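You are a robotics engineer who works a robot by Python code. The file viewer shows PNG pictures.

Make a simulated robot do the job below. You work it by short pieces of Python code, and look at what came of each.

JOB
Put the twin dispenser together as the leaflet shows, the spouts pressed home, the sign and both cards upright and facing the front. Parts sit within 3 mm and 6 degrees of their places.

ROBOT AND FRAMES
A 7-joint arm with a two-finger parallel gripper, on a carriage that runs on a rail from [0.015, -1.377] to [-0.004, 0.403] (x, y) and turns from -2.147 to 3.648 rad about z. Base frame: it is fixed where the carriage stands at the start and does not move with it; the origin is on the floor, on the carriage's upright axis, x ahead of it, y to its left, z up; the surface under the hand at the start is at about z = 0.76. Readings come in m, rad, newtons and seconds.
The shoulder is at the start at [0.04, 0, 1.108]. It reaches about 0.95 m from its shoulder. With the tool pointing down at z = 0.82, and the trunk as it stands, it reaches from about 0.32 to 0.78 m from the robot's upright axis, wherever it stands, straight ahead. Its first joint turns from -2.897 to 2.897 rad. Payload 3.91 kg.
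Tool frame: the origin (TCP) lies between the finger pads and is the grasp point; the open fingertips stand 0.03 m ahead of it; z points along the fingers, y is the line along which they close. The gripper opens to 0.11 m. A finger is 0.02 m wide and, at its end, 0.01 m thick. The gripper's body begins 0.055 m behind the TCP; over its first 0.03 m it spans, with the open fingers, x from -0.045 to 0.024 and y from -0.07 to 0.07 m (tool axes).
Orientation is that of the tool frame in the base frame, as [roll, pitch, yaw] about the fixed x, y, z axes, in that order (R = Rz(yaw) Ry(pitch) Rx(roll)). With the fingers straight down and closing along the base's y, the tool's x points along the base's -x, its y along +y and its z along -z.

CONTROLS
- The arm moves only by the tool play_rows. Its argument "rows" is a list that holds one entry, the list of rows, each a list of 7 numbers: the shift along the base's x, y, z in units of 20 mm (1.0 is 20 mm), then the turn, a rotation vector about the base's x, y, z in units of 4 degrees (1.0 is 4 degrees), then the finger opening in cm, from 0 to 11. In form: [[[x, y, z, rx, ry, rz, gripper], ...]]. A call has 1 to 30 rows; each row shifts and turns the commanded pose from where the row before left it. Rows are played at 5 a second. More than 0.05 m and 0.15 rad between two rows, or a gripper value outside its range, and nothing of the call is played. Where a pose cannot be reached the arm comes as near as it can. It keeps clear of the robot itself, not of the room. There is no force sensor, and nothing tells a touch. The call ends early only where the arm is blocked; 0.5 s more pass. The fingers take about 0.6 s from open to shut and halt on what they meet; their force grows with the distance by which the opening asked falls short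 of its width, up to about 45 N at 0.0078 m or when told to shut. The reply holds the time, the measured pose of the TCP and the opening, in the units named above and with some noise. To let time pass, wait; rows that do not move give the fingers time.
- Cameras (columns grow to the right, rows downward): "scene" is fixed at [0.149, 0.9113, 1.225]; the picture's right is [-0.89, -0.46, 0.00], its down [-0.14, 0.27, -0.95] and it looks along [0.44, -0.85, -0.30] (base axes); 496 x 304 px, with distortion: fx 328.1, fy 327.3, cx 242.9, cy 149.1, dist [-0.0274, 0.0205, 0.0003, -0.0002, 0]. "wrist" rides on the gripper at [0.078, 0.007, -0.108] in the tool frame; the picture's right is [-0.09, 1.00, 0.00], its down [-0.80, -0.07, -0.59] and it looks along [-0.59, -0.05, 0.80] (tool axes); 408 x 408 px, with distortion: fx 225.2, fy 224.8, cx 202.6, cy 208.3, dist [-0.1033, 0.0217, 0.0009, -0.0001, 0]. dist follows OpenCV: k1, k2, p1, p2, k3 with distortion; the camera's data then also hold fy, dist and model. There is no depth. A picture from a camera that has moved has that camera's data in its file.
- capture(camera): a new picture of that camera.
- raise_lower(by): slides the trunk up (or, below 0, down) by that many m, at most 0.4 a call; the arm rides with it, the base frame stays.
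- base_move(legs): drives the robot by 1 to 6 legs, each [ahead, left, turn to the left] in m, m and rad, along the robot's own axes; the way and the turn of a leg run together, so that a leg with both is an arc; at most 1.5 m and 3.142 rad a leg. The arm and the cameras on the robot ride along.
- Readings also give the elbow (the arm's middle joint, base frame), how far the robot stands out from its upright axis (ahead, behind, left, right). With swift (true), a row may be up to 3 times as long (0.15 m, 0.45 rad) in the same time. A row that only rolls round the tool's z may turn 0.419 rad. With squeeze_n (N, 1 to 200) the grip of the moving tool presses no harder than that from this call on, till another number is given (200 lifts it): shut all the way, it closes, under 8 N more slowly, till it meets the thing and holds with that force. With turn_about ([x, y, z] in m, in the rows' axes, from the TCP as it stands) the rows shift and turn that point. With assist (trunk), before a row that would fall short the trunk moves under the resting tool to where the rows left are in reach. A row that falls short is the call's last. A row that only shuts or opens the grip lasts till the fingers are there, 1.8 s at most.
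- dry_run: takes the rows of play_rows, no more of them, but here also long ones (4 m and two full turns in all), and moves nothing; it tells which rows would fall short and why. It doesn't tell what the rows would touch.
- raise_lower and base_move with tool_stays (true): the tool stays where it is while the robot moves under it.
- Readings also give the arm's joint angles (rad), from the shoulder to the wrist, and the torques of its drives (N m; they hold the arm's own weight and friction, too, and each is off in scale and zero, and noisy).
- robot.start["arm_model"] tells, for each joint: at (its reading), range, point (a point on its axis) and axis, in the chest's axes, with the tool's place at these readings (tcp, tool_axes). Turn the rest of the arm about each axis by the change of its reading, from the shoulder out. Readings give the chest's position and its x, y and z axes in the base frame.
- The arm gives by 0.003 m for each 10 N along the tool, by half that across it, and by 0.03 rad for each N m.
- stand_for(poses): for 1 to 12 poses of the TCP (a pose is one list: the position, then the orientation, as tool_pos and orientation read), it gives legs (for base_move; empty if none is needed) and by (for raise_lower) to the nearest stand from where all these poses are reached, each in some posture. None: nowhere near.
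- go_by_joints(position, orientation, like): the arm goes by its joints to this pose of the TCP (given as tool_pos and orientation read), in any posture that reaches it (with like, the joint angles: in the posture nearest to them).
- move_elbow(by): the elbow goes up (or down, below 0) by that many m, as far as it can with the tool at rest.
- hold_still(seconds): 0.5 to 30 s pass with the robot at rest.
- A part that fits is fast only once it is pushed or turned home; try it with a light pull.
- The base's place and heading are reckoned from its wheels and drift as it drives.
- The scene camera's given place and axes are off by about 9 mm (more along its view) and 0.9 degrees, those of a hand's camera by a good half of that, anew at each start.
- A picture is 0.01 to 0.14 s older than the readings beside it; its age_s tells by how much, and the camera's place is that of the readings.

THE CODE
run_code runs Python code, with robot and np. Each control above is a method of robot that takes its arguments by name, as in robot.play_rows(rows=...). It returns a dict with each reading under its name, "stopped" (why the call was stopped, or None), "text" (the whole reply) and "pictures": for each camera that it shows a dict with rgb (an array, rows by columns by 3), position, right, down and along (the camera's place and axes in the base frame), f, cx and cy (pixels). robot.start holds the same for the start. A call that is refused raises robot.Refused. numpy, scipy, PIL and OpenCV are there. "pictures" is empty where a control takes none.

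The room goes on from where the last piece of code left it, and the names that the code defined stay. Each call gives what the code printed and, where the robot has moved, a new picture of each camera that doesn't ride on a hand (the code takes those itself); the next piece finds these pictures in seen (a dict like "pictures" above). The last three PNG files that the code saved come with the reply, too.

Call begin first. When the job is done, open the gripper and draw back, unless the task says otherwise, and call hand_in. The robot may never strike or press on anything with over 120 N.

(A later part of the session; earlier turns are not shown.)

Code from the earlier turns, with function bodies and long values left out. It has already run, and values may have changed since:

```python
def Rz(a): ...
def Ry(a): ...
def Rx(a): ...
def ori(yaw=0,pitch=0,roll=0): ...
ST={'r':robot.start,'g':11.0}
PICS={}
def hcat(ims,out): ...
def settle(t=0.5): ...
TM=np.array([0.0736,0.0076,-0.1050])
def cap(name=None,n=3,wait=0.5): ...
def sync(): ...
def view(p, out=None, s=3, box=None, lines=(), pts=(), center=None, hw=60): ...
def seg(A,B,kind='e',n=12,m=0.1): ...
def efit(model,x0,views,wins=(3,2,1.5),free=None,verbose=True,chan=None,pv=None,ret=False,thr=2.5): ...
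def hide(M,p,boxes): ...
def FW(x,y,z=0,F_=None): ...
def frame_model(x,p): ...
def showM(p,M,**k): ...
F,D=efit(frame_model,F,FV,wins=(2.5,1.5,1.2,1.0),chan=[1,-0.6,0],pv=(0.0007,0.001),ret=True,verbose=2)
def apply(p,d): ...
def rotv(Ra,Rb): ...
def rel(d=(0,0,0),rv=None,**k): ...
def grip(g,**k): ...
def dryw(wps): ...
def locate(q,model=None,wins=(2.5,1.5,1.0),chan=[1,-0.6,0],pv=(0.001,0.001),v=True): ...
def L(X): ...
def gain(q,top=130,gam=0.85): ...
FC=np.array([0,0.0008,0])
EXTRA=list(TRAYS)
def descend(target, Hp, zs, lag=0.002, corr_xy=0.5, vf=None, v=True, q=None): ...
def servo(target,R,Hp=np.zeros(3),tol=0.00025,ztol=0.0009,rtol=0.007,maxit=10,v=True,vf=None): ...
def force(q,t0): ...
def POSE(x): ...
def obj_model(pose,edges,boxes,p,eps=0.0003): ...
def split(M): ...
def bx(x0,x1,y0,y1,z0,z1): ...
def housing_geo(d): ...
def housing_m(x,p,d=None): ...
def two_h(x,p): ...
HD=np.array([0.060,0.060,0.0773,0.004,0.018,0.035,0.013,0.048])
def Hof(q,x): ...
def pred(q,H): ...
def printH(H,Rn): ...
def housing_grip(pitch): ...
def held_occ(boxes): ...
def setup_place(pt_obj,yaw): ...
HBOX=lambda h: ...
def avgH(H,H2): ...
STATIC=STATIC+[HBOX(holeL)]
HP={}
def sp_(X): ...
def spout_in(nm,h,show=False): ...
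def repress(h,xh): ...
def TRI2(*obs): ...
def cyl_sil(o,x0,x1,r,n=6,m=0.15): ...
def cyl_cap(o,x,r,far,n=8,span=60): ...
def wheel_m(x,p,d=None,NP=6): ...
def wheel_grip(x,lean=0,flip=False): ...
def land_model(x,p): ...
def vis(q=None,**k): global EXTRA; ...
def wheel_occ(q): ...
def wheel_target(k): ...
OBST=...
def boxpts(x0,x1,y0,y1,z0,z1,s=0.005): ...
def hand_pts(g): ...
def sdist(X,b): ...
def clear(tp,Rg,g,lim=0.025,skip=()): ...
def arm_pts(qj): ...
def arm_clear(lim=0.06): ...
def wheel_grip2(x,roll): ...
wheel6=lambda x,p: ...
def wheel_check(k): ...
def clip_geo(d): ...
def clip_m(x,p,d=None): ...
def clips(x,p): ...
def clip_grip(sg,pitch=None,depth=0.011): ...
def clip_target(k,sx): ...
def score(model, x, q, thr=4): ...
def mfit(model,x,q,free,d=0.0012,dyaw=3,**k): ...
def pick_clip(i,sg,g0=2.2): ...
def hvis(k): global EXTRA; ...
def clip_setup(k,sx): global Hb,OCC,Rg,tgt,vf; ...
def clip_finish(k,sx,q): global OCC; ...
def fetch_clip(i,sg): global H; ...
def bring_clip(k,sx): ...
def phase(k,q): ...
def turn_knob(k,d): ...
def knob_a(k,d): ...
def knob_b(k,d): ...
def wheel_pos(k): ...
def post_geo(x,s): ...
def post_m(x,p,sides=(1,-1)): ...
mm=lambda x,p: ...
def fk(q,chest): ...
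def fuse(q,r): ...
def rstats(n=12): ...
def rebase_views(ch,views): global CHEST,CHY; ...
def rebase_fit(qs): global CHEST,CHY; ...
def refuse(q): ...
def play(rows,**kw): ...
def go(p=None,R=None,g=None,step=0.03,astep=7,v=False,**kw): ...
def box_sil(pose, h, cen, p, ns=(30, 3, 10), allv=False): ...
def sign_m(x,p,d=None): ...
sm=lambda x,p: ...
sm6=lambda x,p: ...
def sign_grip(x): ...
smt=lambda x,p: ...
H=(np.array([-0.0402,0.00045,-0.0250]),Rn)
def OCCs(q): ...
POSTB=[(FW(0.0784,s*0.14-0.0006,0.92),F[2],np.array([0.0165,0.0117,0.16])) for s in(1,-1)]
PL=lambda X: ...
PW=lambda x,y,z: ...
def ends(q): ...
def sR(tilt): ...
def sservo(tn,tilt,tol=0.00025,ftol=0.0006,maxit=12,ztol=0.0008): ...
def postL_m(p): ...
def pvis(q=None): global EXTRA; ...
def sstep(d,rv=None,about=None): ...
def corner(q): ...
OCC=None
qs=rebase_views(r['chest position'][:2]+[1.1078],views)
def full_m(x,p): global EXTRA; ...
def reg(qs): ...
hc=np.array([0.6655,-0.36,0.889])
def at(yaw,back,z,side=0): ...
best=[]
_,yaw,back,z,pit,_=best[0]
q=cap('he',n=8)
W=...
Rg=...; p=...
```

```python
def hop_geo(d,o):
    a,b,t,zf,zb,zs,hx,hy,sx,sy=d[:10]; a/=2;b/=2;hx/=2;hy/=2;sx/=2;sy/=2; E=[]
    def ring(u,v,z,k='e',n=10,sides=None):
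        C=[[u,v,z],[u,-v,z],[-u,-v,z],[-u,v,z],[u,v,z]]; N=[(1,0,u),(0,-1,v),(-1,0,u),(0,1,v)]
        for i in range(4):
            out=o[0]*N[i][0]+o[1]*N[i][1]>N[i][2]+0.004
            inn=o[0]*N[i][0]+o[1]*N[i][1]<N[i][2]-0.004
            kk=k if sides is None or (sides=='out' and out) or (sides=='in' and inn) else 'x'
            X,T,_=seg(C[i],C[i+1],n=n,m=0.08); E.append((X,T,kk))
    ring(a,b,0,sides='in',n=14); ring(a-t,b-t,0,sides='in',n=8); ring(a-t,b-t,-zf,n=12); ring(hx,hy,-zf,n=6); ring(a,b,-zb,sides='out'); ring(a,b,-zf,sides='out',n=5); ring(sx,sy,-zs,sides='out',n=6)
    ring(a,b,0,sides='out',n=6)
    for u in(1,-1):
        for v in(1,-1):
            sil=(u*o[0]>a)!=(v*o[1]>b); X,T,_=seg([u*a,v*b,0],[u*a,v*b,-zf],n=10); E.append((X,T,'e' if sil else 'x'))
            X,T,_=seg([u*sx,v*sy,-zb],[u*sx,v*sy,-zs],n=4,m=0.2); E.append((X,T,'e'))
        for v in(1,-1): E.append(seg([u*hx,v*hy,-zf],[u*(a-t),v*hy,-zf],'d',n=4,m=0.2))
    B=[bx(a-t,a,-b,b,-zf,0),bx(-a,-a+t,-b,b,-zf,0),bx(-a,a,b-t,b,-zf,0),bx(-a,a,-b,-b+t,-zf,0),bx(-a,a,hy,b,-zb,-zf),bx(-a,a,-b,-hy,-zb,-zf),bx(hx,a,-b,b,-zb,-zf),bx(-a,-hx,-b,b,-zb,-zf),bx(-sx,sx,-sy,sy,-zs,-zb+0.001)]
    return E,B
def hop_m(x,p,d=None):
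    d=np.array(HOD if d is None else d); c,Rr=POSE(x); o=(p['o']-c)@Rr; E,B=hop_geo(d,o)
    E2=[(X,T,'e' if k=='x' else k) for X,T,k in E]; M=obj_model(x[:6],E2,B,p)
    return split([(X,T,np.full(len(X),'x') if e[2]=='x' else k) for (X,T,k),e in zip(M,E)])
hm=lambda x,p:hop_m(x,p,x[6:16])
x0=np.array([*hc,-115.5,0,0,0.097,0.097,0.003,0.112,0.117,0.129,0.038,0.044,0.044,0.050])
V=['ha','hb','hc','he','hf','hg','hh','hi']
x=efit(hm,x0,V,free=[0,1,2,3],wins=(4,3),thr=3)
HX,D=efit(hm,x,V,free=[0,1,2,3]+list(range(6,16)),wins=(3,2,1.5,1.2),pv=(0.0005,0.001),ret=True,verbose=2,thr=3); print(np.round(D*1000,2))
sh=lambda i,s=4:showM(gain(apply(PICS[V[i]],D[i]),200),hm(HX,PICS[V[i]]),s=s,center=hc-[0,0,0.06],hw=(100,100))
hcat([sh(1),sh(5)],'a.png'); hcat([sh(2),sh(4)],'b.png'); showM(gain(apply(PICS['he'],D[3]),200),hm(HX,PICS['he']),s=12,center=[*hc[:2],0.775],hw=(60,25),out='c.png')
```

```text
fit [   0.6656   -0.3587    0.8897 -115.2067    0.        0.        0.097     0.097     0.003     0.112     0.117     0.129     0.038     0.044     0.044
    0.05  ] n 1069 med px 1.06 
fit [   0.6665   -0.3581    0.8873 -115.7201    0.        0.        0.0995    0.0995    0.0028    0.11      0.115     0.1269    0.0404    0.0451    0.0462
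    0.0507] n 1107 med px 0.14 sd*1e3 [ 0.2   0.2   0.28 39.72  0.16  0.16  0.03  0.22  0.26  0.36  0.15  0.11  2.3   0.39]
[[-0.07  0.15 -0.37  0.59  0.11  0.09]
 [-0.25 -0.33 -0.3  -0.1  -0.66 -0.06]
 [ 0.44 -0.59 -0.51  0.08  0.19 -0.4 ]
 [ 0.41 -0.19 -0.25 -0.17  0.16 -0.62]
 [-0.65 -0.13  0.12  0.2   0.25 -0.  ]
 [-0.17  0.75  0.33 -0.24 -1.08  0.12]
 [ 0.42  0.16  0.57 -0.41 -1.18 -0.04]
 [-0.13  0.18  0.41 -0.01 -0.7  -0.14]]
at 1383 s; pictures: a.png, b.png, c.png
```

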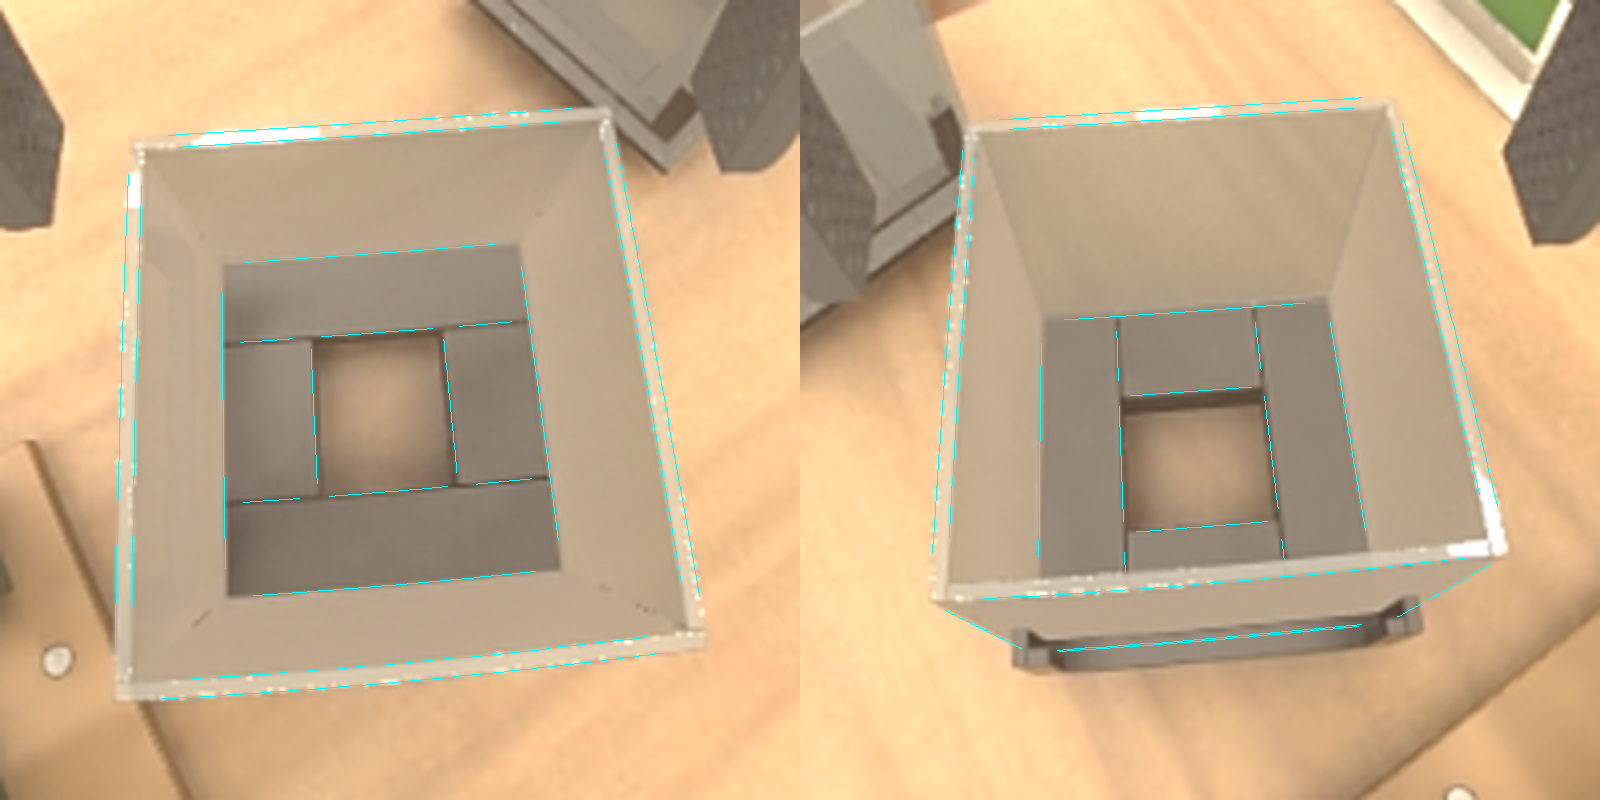

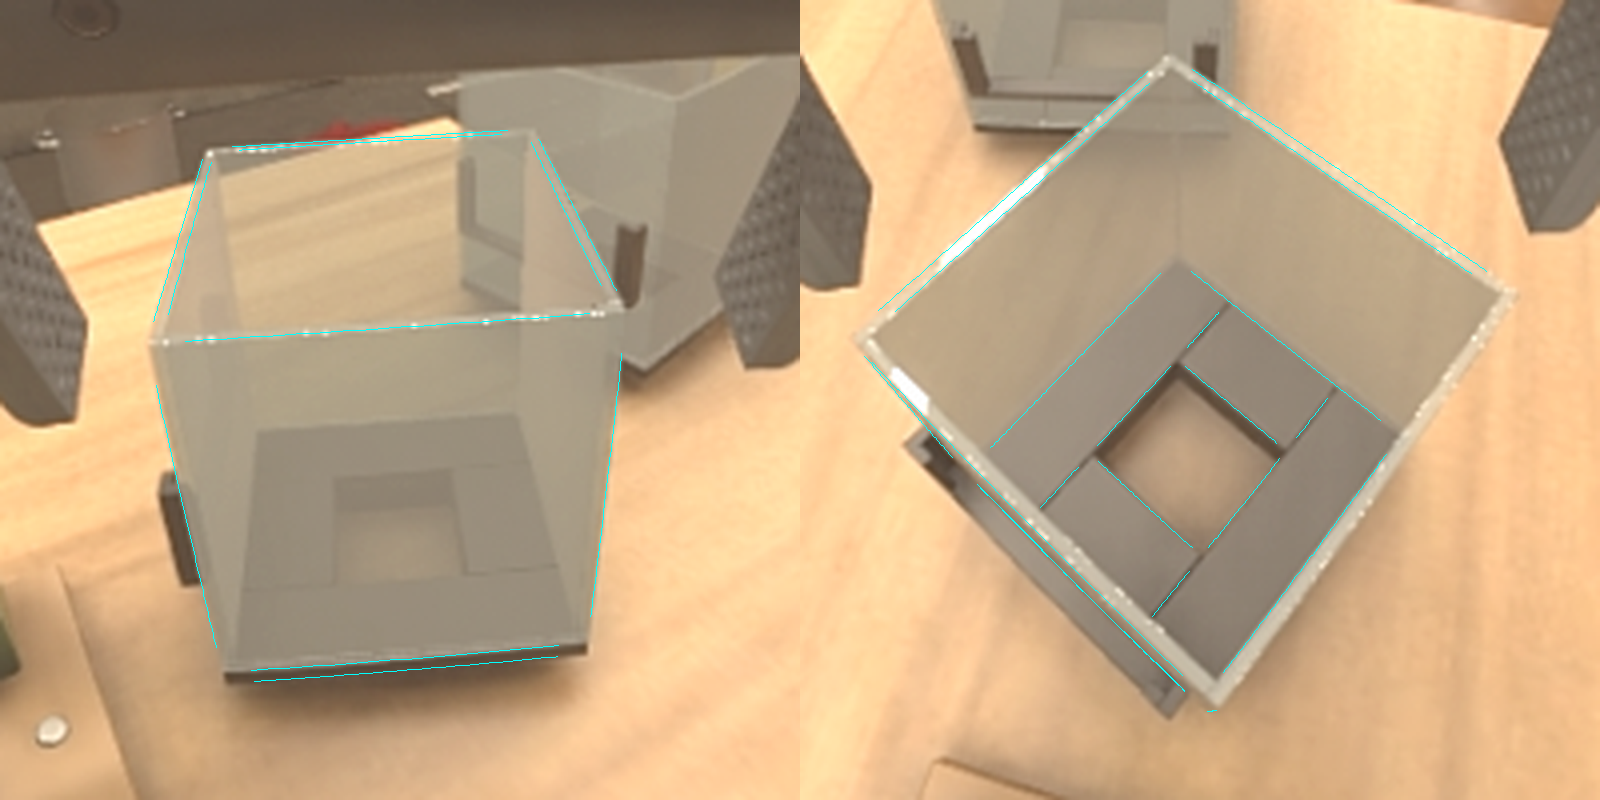

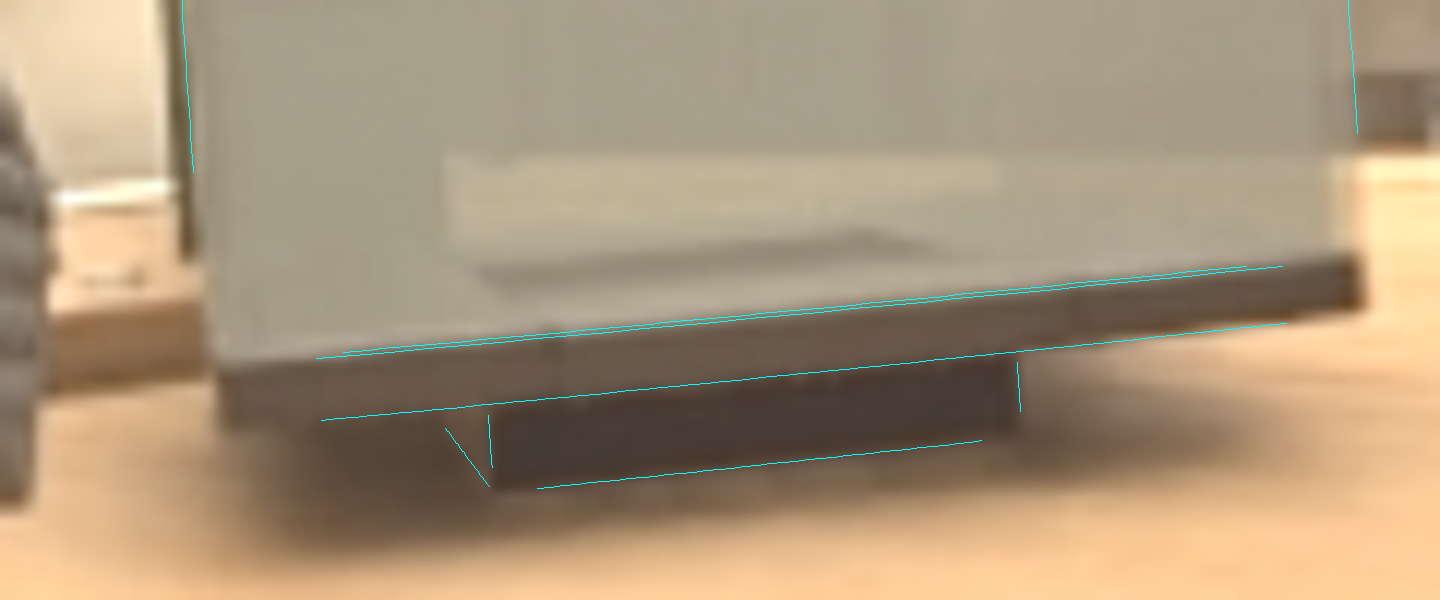

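```python
HOD=np.array([0.0996,0.0996,0.0028,0.110,0.115,0.127,0.0403,0.045,0.046,0.051])
def hop_grip(x):
    c,Rr=POSE([*x[:4],0,0]); Rg=ori(x[3],0); return c+Rr@[0.008,0,-0.010]-Rg@FC,Rg
def pick_hop(x,name):
    global H
    x=np.array(x,float); xs=x.copy(); tp,Rg=hop_grip(x)
    for h in(0.08,0.04,0): print(clear(tp+[0,0,h],Rg,0.11,0.02,skip=[name]))
    print(dryw([(tp+[0,0,0.09],Rg),(tp,Rg)]))
    go(tp+[0,0,0.09],Rg,g=11); sync(); go(tp+[0,0,0.055],Rg,step=0.015)
    for j,h in enumerate((0.055,0.048,0,0,0,0)):
        q=cap(); x=efit(hop_m,x,[q],free=[0,1,2,3],wins=(5,3,2,1.2) if j==0 else (2.5,1.5,1.2),thr=3,verbose=False); tp,Rg=hop_grip(x); e=tp+[0,0,h]-q['tp']; er=rotv(Rg,q['tR'])
        print(np.round(x[:4],4),'e',np.round(e*1000,1),np.round(np.degrees(er),2)); assert np.linalg.norm(x[:3]-xs[:3])<0.006
        if h==0 and np.linalg.norm(e)<0.0012 or j==5: break
        rel(e*(1 if np.linalg.norm(e)>0.003 else 0.7),er*(0.8 if np.linalg.norm(er)>0.006 else 0),step=0.01)
    a=showM(gain(q,200),hop_m(x,q),s=3,box=(60,0,340,270)); Rn=ori(0,0).T; printH(Hof(q,x),Rn)
    print('grip',grip(0,squeeze_n=22)); q=cap(n=5); x=efit(hop_m,x,[q],wins=(2.5,1.5,1.2),thr=3); H=Hof(q,x); printH(H,Rn); t0=q['tq']
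    rel([0,0,0.01],step=0.005); rel([0,0,0.04],step=0.012); q=cap(n=8); print(q['g'],force(q,t0))
    x=efit(hop_m,pred(q,H),[q],wins=(2.5,1.5,1.2),thr=3,verbose=2); H=Hof(q,x); printH(H,Rn); del OBST[name]
    hcat([a,showM(gain(q,200),hop_m(x,q),s=3,box=(60,0,340,270))],'a.png'); return q
q=pick_hop(HX[:6],'hop1')
```

```text
[]
[]
[]
every row is in reach
[   0.6666   -0.3585    0.8872 -115.7065] e [-1.2  0.3 -0.6] [ 0.1   0.17 -0.17]
[   0.6666   -0.3585    0.8872 -115.7275] e [-1.2  0.3 -7.6] [ 0.1   0.17 -0.2 ]
[   0.6664   -0.3585    0.8869 -115.726 ] e [  0.9  -0.3 -48.7] [ 0.11  0.17 -0.18]
[   0.6657   -0.3588    0.8872 -115.648 ] e [0.4 0.1 0.2] [ 0.08  0.17 -0.11]
H [  8.28   1.17 -10.17] rot [0.18 0.   0.11]
grip 0.0996
fit [   0.6657   -0.3587    0.8872 -115.7918   -0.4126   -0.0244] n 100 med px 0.28 
H [ 8.39  0.75 -9.92] rot [ 0.22 -0.42  0.24]
0.0996 [-2.3566  0.0665 -0.7645]
fit [   0.6663   -0.3583    0.9363 -115.7104    0.0101   -0.0273] n 90 med px 0.14 sd*1e3 [ 0.08  0.07  0.13 64.62 65.02 63.45]
H [ 8.3   0.69 -9.92] rot [0.22 0.03 0.16]
at 1396 s; pictures: scene, a.png
```

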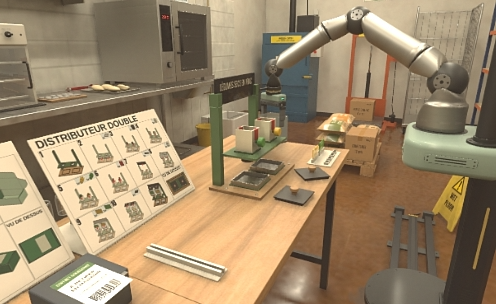

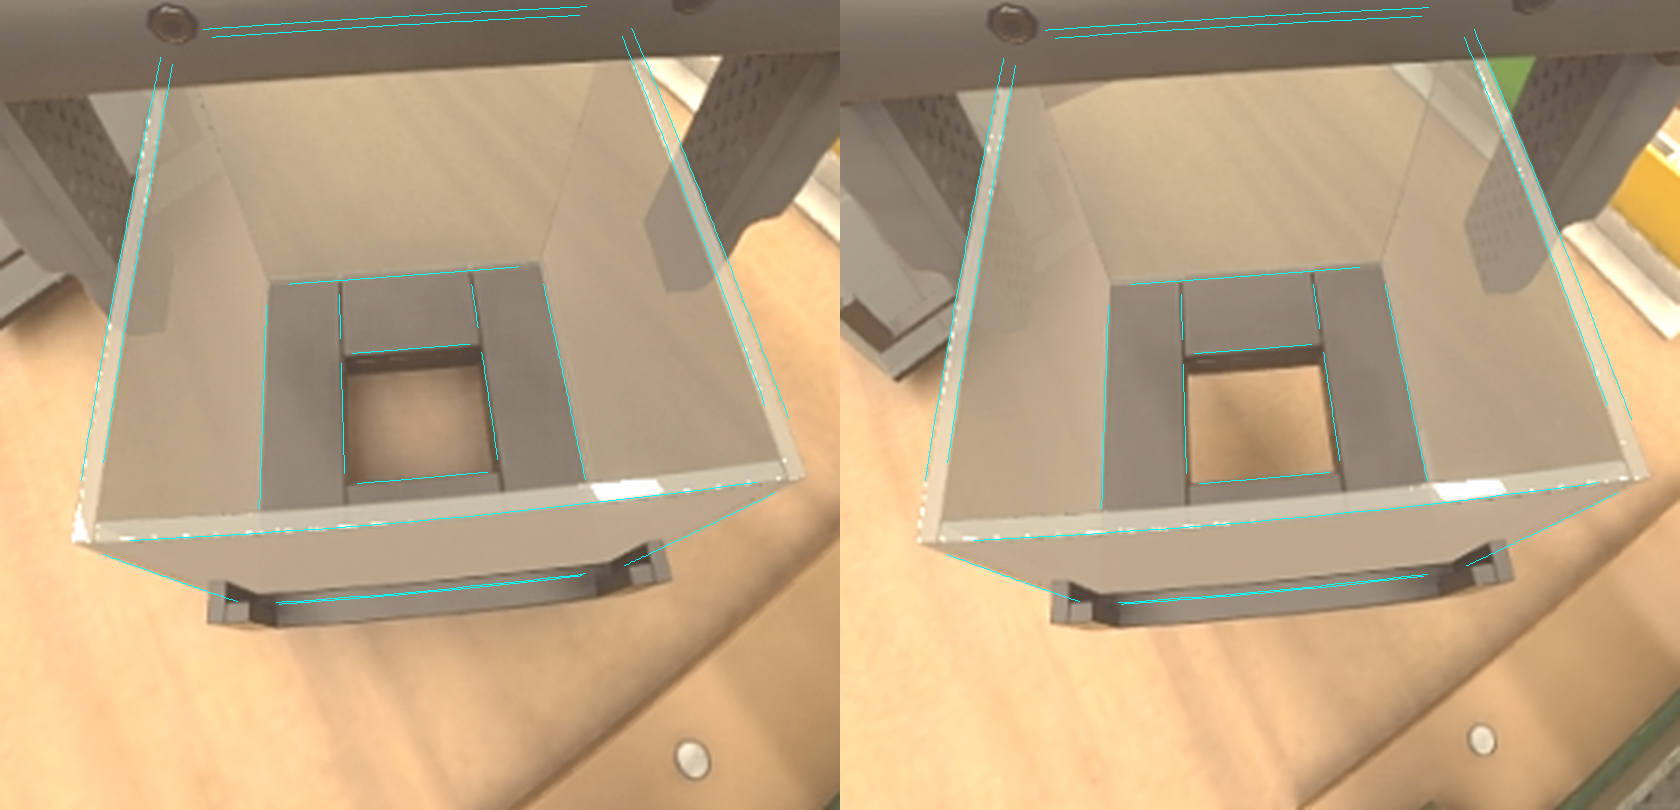

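```python
for q_ in qs: refuse(q_)
VV=qs[1:]+[PICS['topL']['raw'],PICS['topR']['raw']]
def joint_m(x,p):
    global EXTRA
    EXTRA=STATIC+POSTB+[OBST['sign']]; M=frame_model(F,p)
    for i,k in enumerate('LR'):
        other=[b for b in EXTRA if not(len(b[2])==3 and b[2][0]==0.031 and np.linalg.norm(np.array(b[0])[:2]-HP[k][:2])<0.01)]
        M+=hide(housing_m([*x[4*i:4*i+4],0,0],p),p,other)
    return M
x,D=efit(joint_m,[*HP['L'][:4],*HP['R'][:4]],VV,wins=(2,1.2),pv=(0.0007,0.001),ret=True,verbose=2,thr=4)
print(np.round((x[:3]-HP['L'][:3])*1000,2),np.round((x[4:7]-HP['R'][:3])*1000,2),HP); HPn={'L':np.array([*x[:4],0,0]),'R':np.array([*x[4:],0,0])}
LV=[apply(v,d) for v,d in zip(VV,D)]; CLP={}
for k in'LR':
    c,Rr=POSE(HPn[k]); hb=[(c+Rr@bc,HPn[k][3],np.array(hh)+0.0003) for bc,hh in housing_geo(HD)[1]]+[(wheel_target(k),F[2],np.array([0.022,0.022,0.022]))]
    for sx in(1,-1):
        m=lambda x,p:hide(clip_m(x,p),p,hb); x0=[*(c+Rr@[sx*0.028,0,0]),HPn[k][3],0,0]
        xx=efit(m,x0,[v for v in LV if abs(v['tp'][1]-c[1])<0.08],free=[0,1,2],wins=(1.5,1),thr=4,verbose=False); CLP[k,sx]=(xx[:3]-c)@Rr; print(k,sx,np.round(CLP[k,sx]*1000,2))
```

```text
fit [ 0.6108 -0.0162  0.9622  0.7559  0.6128 -0.1664  0.9622  0.1697] n 2291 med px 0.15 sd*1e3 [ 0.06  0.06  0.13 54.4   0.06  0.07  0.13 55.3 ]
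[ 0.16  0.19 -0.39] [ 0.37 -0.44 -0.4 ] {'L': array([ 0.6107, -0.0164,  0.9626,  0.916 ,  0.    ,  0.    ]), 'R': array([ 0.6124, -0.1659,  0.9626,  0.7258,  0.    ,  0.    ])}
L 1 [28.39  0.14 -0.4 ]
L -1 [-28.41   0.45   0.29]
R 1 [27.49 -0.19  0.21]
R -1 [-27.85  -0.12   0.62]
at 1396 s; pictures: none, as the robot has not moved
```

```python
HP.update(HPn); HP['L'][2]=HP['R'][2]=0.9624
SB=H[0]+H[1]@[0,0,-0.127]
def OCCh(q):
    c=q['tp']+q['tR']@H[0]; Rr=q['tR']@H[1]; yaw=np.degrees(np.arctan2(Rr[1,0],Rr[0,0]))
    return [(c+Rr@np.array([0,0,zz]),yaw,np.array([0.0525,0.0525,0.017])) for zz in(-0.014,-0.043,-0.072,-0.101)]+[(c+Rr@np.array([-0.054,0,-0.073]),yaw,np.array([0.007,0.047,0.024]))]
MORE=[]
def wvis(q=None):
    global EXTRA
    q=q or cap(); ob=(OCC(q) if OCC else [])+MORE; EXTRA=STATIC+POSTB+[OBST['sign']]+ob; q.pop('_hm',None)
    M=land_model(F,q)
    r=locate(q,model=lambda x,p:M,v=False,wins=(2.5,1.5,1),pv=(0.0008,0.001)); r['raw']=q; r['M']=M; return r
OCC=OCCh
def mouth(k):
    c,Rr=POSE(HP[k]); return c+Rr@[(CLP[k,1][0]+CLP[k,-1][0])/2,0,0]
def hR(k,a=0,b=0): return Rz(HP[k][3])@Ry(a)@Rx(b)@H[1].T
k='L'; Rg=hR(k); tp=mouth(k)+[0,0,0.03]-Rg@SB; print(tp)
W=[([0.64,-0.39,1.0],ST['R']),([0.59,-0.39,1.08],ori(-50,0)),([0.58,-0.36,1.125],Rg),([0.59,-0.05,1.125],Rg),(tp,Rg)]; print(dryw(W))
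for p_,R_ in W: go(p_,R_)
sync(); go(tp,Rg); go(tp-[0,0,0.02],Rg,step=0.01); q=wvis(cap(n=6))
print(np.round((q['tp']+q['tR']@SB-mouth(k))*1000,2),np.round((q['raw']['tp']+q['raw']['tR']@SB-mouth(k))*1000,2))
x=efit(hop_m,pred(q,H),[q],wins=(2.5,1.5,1.2),thr=3,verbose=2); printH(Hof(q,x),H[1])
showM(gain(q,200),q['M'],s=4,out='a.png')
```

```text
[ 0.6191 -0.0168  1.1095]
every row is in reach
[-1.61  0.17 10.57] [-1.12 -0.27 10.09]
fit [ 0.6096 -0.0162  1.1     0.9746  0.2     0.0491] n 92 med px 0.16 sd*1e3 [ 0.06  0.1   0.13 72.48 54.51 66.36]
H [ 8.27  0.74 -9.96] rot [0.02 0.04 0.09]
at 1408 s; pictures: scene, a.png
```

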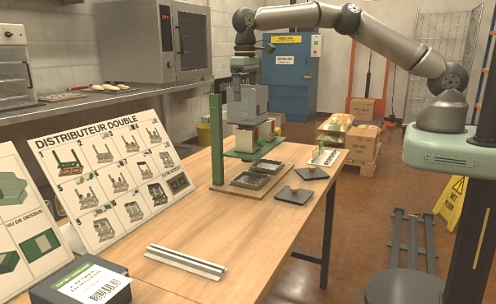

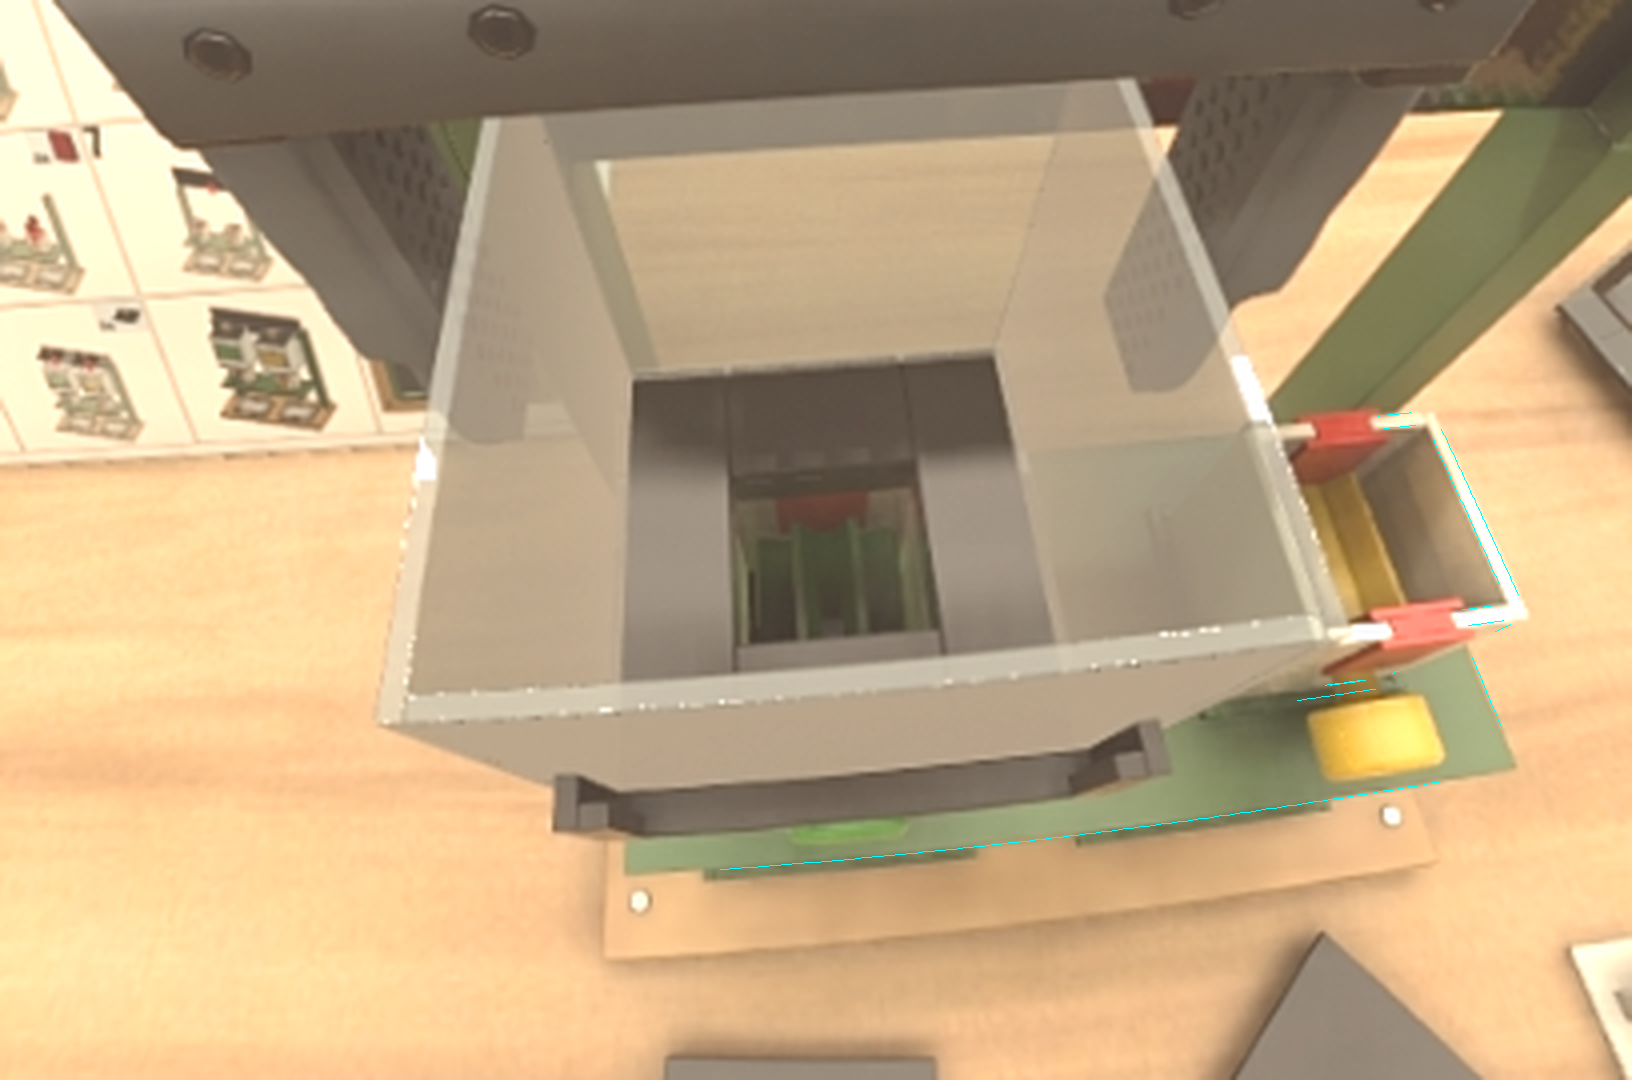

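```python
def wvis(q=None):
    global EXTRA
    q=q or cap(); ob=(OCC(q) if OCC else [])+MORE; EXTRA=STATIC+POSTB+[OBST['sign']]+ob; q.pop('_hm',None)
    M=land_model(F,q)+hide([seg(FW(F[10],s*F[12],F[9]),FW(F[10]+0.012,s*F[12],F[9]),'c',n=6,m=0.2) for s in(1,-1)],q,[(b[0],b[1],b[2]-0.002) for b in ob])
    r=locate(q,model=lambda x,p:M,v=False,wins=(2.5,1.5,1),pv=(0.0008,0.001)); r['raw']=q; r['M']=M; return r
def HL(k,X): return (np.array(X)-mouth(k))@Rz(HP[k][3])
def HW(k,v): return mouth(k)+Rz(HP[k][3])@np.array(v,float)
def hstat(k,q,t0=None):
    print('C',np.round(HL(k,q['tp']+q['tR']@CC)*1000+[23,25.5,0],2),'SB',np.round(HL(k,q['tp']+q['tR']@SB)*1000,2),'rot',np.round(np.degrees(rotv(q['tR'],ST['R'])),2),'F',None if t0 is None else np.round(force(q,t0)[:3],1))
def hop_dip(k):
    global CC
    CC=H[0]+H[1]@[-0.023,-0.0255,-0.127]; Rt=hR(k,-4,4)
    go(HW(k,[-0.022,-0.0245,0.006])-Rt@CC,Rt,astep=2)
    q=servo(HW(k,[-0.0218,-0.0243,0.0015]),Rt,CC,tol=0.0004,ztol=0.0006,vf=wvis,maxit=6); t0=q['tq']; hstat(k,q,t0)
    ok,q=descend(HW(k,[-0.0218,-0.0243,0]),CC,mouth(k)[2]+np.array([0,-0.0012,-0.0024]),q=q,vf=wvis,lag=0.0014); hstat(k,q,t0); return ok,q,t0
ok,q,t0=hop_dip('L'); print(ok); showM(gain(q,200),q['M'],s=4,out='a.png')
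```

```text
servo 0 [ 2.36  1.8  -4.81] [-0.05 -0.17 -0.13]
  servo 3 [ 0.09  0.22 -0.16] [-0.09 -0.21 -0.13]
C [1.1  0.99 1.66] SB [0.88 0.97 5.  ] rot [0.09 0.21 0.13] F [-0. -0. -0.]
  down to 0.9624 at [-0.36  0.98  0.1 ] lag 0.1 rot [0.07 0.22 0.08] tq [  1.51 -24.99  -8.54]
  down to 0.9612 at [ 0.11  0.05 -0.82] lag 0.4 rot [0.06 0.22 0.13] tq [  1.41 -25.23  -8.45]
  down to 0.9600 at [-0.48 -0.5  -2.19] lag 0.2 rot [0.21 0.2  0.1 ] tq [  1.08 -24.    -7.27]
C [ 0.72  0.71 -2.19] SB [0.5  0.68 1.21] rot [0.21 0.2  0.1 ] F [1.1 0.9 2. ]
True
at 1415 s; pictures: scene, a.png
```

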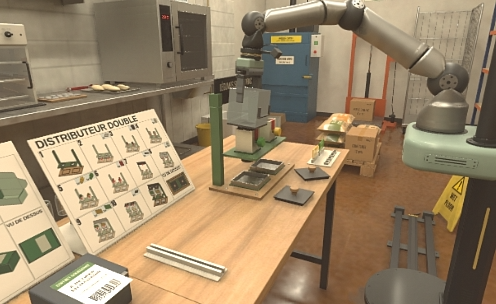

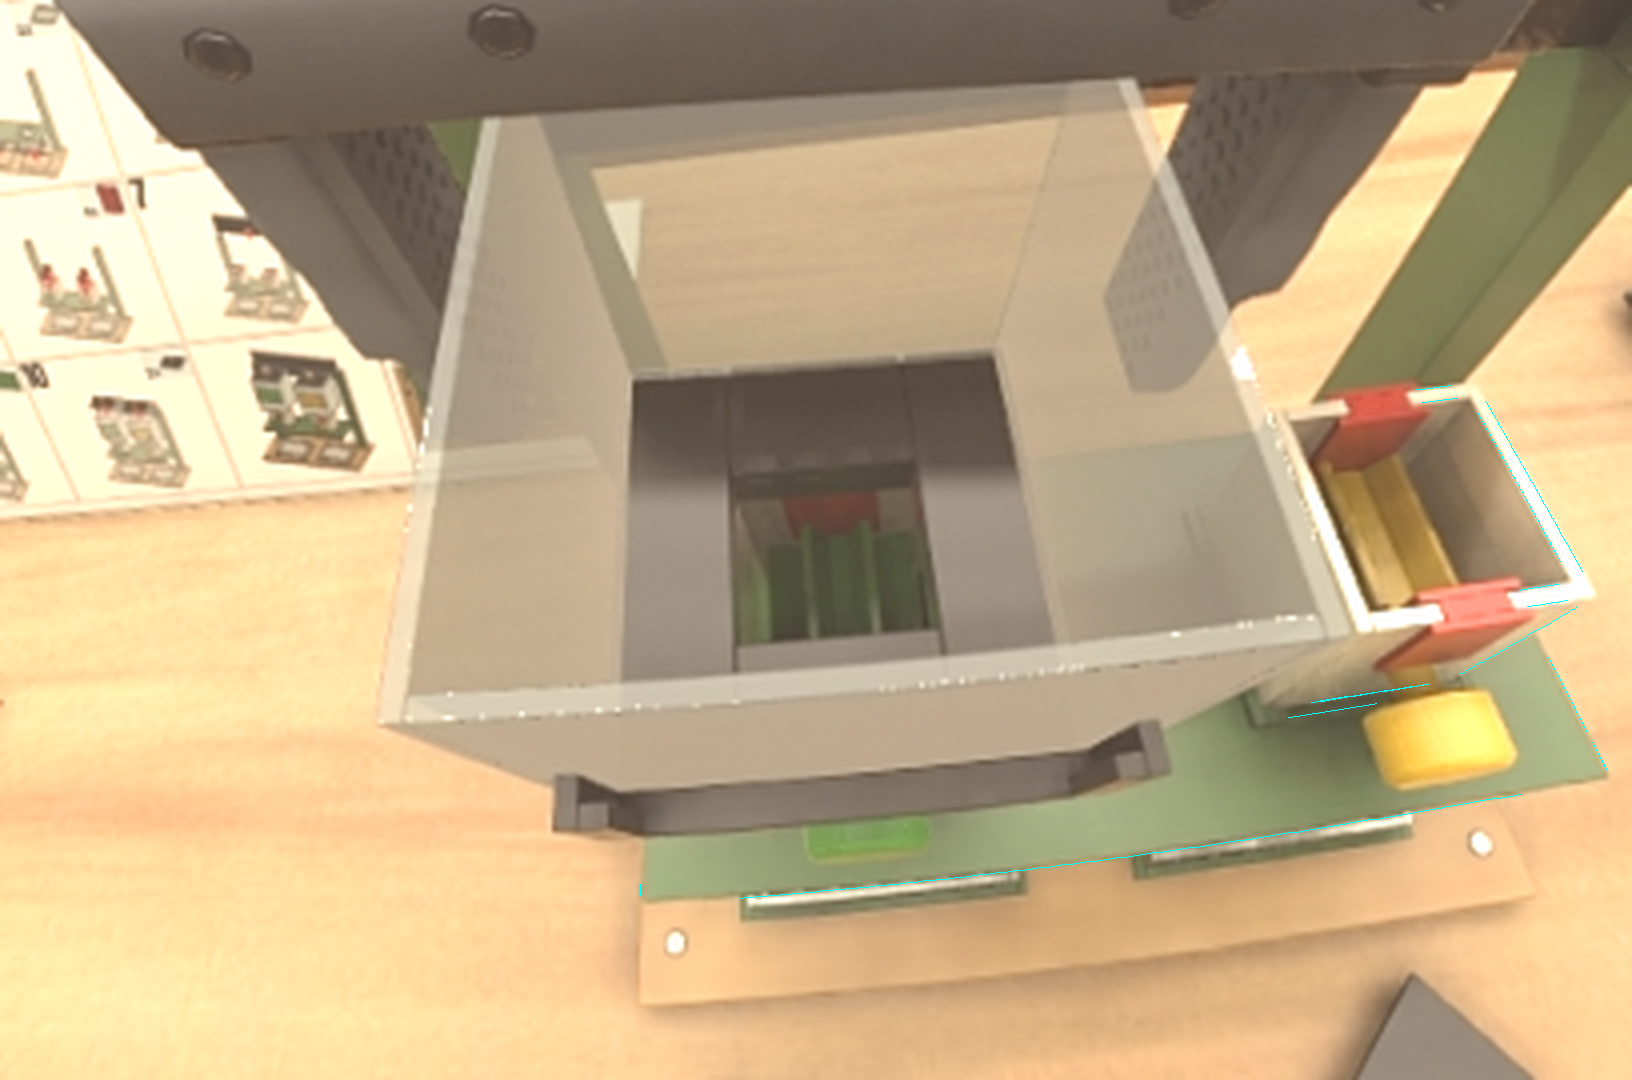

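```python
def hop_level(k,q,t0,push=0.0007):
    T=HW(k,[-0.023-push,-0.0255-push,-0.0026])
    for i in range(2):
        e=T-(q['tp']+q['tR']@CC); rel(e*0.8); q=wvis(); hstat(k,q,t0)
    for a in(3,2,1.2,0.5,0):
        Rn_=hR(k,-a,a); e=(T-(q['tp']+q['tR']@CC))*0.5; go(ST['p']+ST['R']@CC+e-Rn_@CC,Rn_); q=wvis(); hstat(k,q,t0)
        if HL(k,q['tp']+q['tR']@CC)[2]>-0.001: print('rides up'); return False,q
    return True,q
ok,q=hop_level('L',q,t0); print(ok)
x=efit(hop_m,pred(q,H),[q],wins=(2.5,1.5,1.2),thr=3,verbose=2); printH(Hof(q,x),H[1])
if ok: ok,q=descend(mouth('L'),SB,mouth('L')[2]+np.array([-0.004,-0.006,-0.009]),q=q,vf=wvis,lag=0.0015); hstat('L',q,t0)
showM(gain(q,200),q['M'],s=4,out='a.png')
```

```text
C [-0.1  -0.38 -2.92] SB [-0.3  -0.42  0.43] rot [0.08 0.18 0.07] F [ 0.4  1.  -0.2]
C [-1.02 -0.67 -2.7 ] SB [-1.24 -0.69  0.61] rot [0.05 0.23 0.12] F [ 0.1  0.5 -0.7]
C [-1.32 -0.4  -1.93] SB [-1.52 -0.34  0.54] rot [0.03 0.22 0.25] F [ 1.1  1.4 -1.1]
C [-0.37 -0.6  -3.29] SB [-0.5  -0.53 -1.65] rot [0.05 0.18 0.21] F [ 1.2  2.4 -1. ]
C [-0.92 -0.68 -2.4 ] SB [-1.07 -0.57 -1.39] rot [0.01 0.03 0.3 ] F [ 1.5  2.1 -1.8]
C [-1.3  -0.23 -2.11] SB [-1.46 -0.09 -1.68] rot [0.25 0.26 0.35] F [ 1.8  2.5 -1.2]
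C [-0.1  -0.73 -2.45] SB [-0.24 -0.6  -2.35] rot [ 0.11 -0.12  0.33] F [ 2.7  2.7 -2.4]
True
fit [ 0.6104 -0.0172  1.0871  1.0448 -0.0626  0.1718] n 91 med px 0.16 sd*1e3 [ 0.06  0.09  0.12 69.76 57.11 64.68]
H [ 8.25  0.61 -9.94] rot [-0.06  0.06  0.04]
  down to 0.9584 at [-0.45  0.33 -4.42] lag -0.4 rot [ 0.01 -0.07  0.28] tq [  1.4  -26.53  -8.  ]
  down to 0.9564 at [-0.44  0.52 -6.23] lag -0.2 rot [ 0.04 -0.1   0.35] tq [  1.45 -26.52  -8.17]
  down to 0.9534 at [  0.3   -0.51 -10.1 ] lag -1.1 rot [-0.   -0.03  0.28] tq [  1.59 -26.49  -7.9 ]
C [  0.42  -0.62 -10.11] SB [  0.3   -0.51 -10.1 ] rot [-0.   -0.03  0.28] F [ 2.   2.6 -1.9]
at 1425 s; pictures: scene, a.png
```

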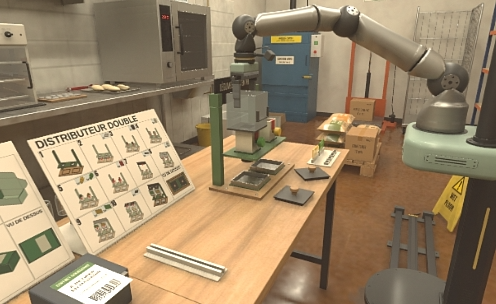

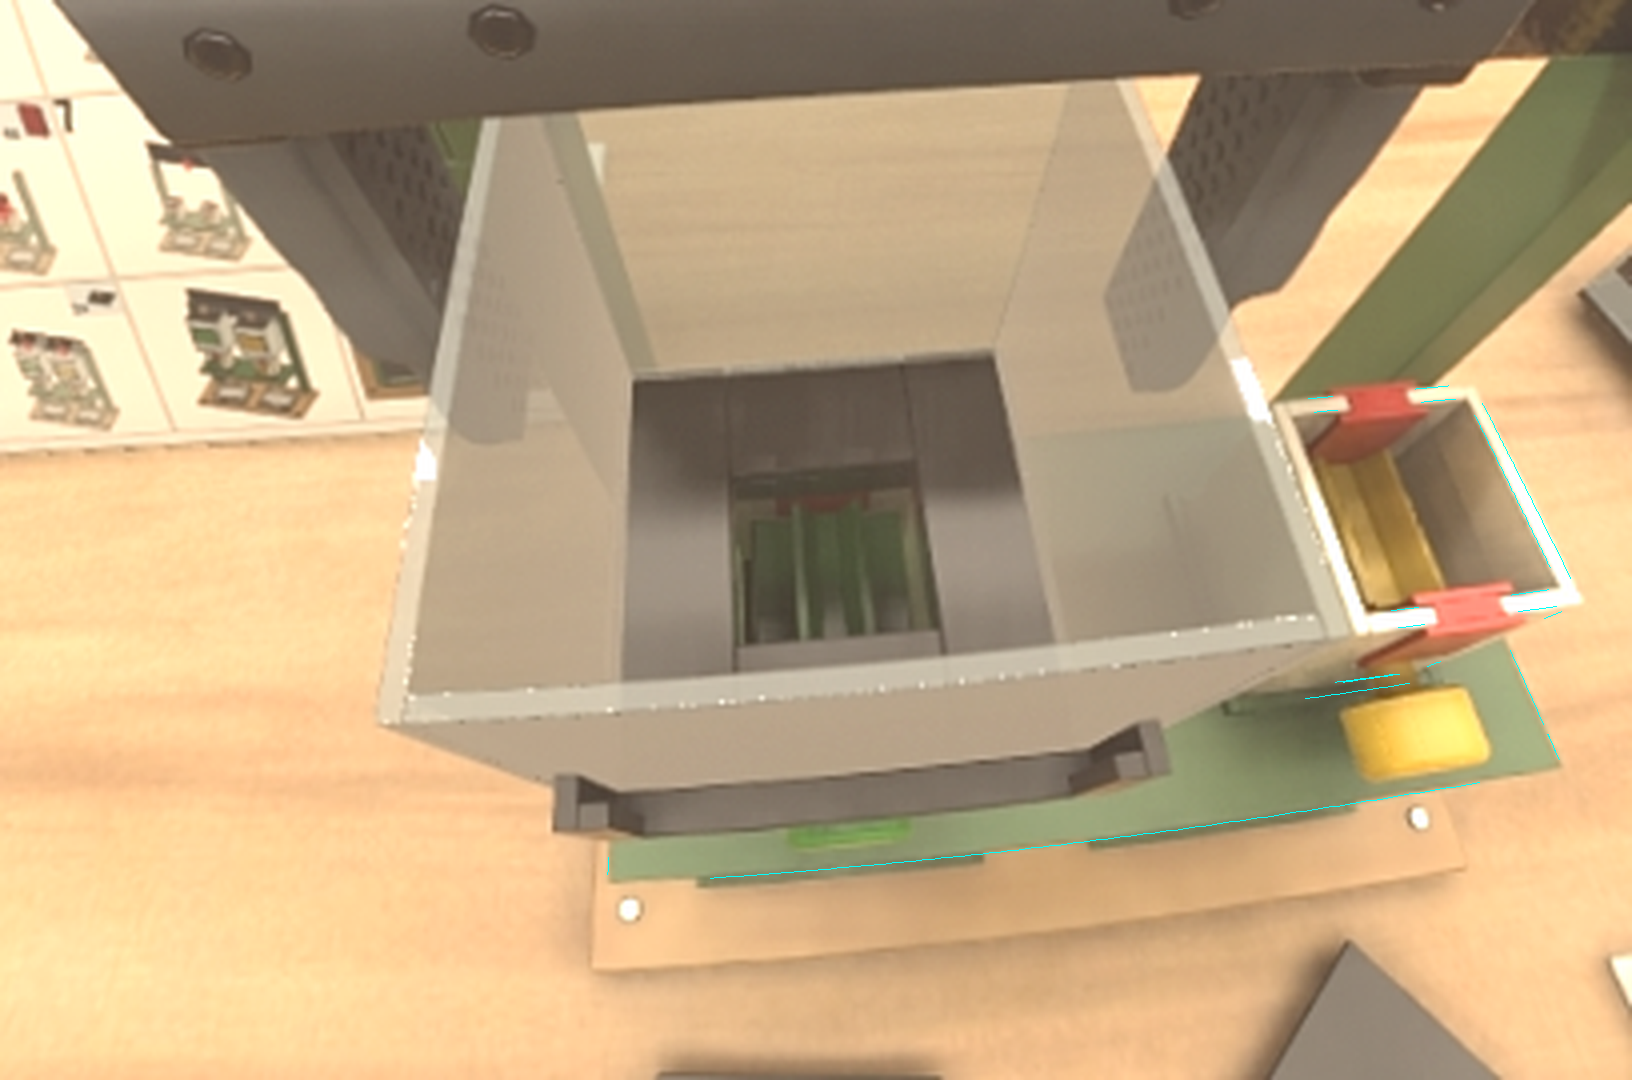

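```python
HOP={}
def hop_finish(k,q):
    global OCC
    t0=q['tq']; ok,q=descend(mouth(k),SB,mouth(k)[2]+np.array([-0.0112,-0.0122,-0.0135]),q=q,vf=wvis,lag=0.0013); hstat(k,q,t0)
    z=HL(k,q['tp']+q['tR']@SB)[2]
    if z>-0.011: return False,q
    x=pred(q,H); rel([0,0,0.0008]); grip(10.6); settle(0.5); grip(11); rel([0,0,0.06],step=0.012); OCC=None; sync()
    box=(np.array([x[0],x[1],x[2]-0.0575]),x[3],np.array([0.051,0.051,0.0585])); MORE.append(box); MORE.append((box[0]+Rz(x[3])@[-0.054,0,-0.015],x[3],np.array([0.007,0.047,0.024]))); OBST['hop'+k]=box
    q=wvis(cap(n=6)); x=efit(hop_m,x,[q],wins=(2.5,1.5,1.2),thr=3,verbose=2); HOP[k]=x; print('hopper rel',np.round((L(x[:3])-[0,0.075 if k=='L' else -0.075,0.9624+0.115])*1000,2),np.round(x[3:]-[F[2],0,0],2))
    PICS['hop'+k]=q; showM(gain(q,200),q['M']+hop_m(x,q),s=4,out='a.png'); return True,q
ok,q=hop_finish('L',q); print(ok,phase('L',q))
```

```text
down to 0.9512 at [  0.43  -0.55 -10.21] lag 1.0 rot [-0.04  0.02  0.25] tq [  1.52 -25.27  -7.58]
  down to 0.9502 at [  0.3   -0.57 -10.19] lag 2.0 rot [-0.09  0.02  0.27] tq [  1.42 -23.47  -6.46]
C [  0.41  -0.69 -10.14] SB [  0.29  -0.58 -10.19] rot [-0.09  0.02  0.27] F [ 0.7 -0.1  4.8]
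False 3.0
at 1427 s; pictures: scene
```

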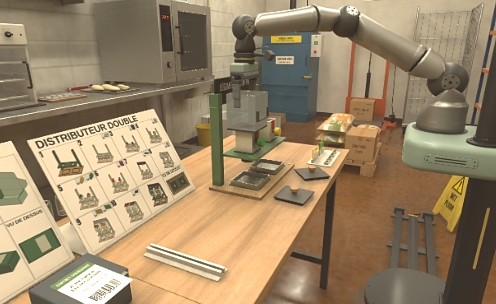

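```python
print(np.round(HL('L',q['raw']['tp']+q['raw']['tR']@SB)*1000,2))
def hop_release(k,q):
    global OCC
    x=pred(q,H); rel([0,0,0.0012]); grip(10.6); settle(0.5); grip(11); rel([0,0,0.06],step=0.012); OCC=None; sync()
    box=(np.array([x[0],x[1],x[2]-0.0575]),x[3],np.array([0.051,0.051,0.0585])); MORE.append(box); MORE.append((box[0]+Rz(x[3])@[-0.054,0,-0.015],x[3],np.array([0.007,0.047,0.024]))); OBST['hop'+k]=box
    q=wvis(cap(n=6)); x=efit(hop_m,x,[q],wins=(2.5,1.5,1.2),thr=3,verbose=2); HOP[k]=x; print('hopper rel',np.round((L(x[:3])-[0,0.075 if k=='L' else -0.075,0.9624+0.115])*1000,2),np.round(x[3:]-[F[2],0,0],2))
    PICS['hop'+k]=q; showM(gain(q,200),q['M']+hop_m(x,q),s=4,out='a.png'); return q
q=hop_release('L',q); print(phase('L',q))
Rg=ori(F[2]+25,55); p=HP['L'][:3]+Rz(F[2]+25)@[-0.105,0,-0.002]; print(clear(p,Rg,0.11,0.03),p+Rg@TM)
W=[([0.53,-0.05,1.15],ori(10,10)),(p+[-0.015,0,0.1],ori(20,40)),(p,Rg)]; print(dryw(W))
```

```text
[  0.39  -0.93 -10.77]
fit [ 0.6113 -0.0166  1.079   0.9482 -0.0108 -0.1167] n 146 med px 0.13 sd*1e3 [ 0.08  0.07  0.13 77.94 71.42 60.07]
hopper rel [ 0.55 -0.56  1.57] [ 0.16 -0.01 -0.12]
4.0
[(26, 'fing', 'knobR'), (30, 'tips', 'hR')] [ 0.3975 -0.1109  0.9603]
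every row is in reach
at 1434 s; pictures: scene, a.png
```

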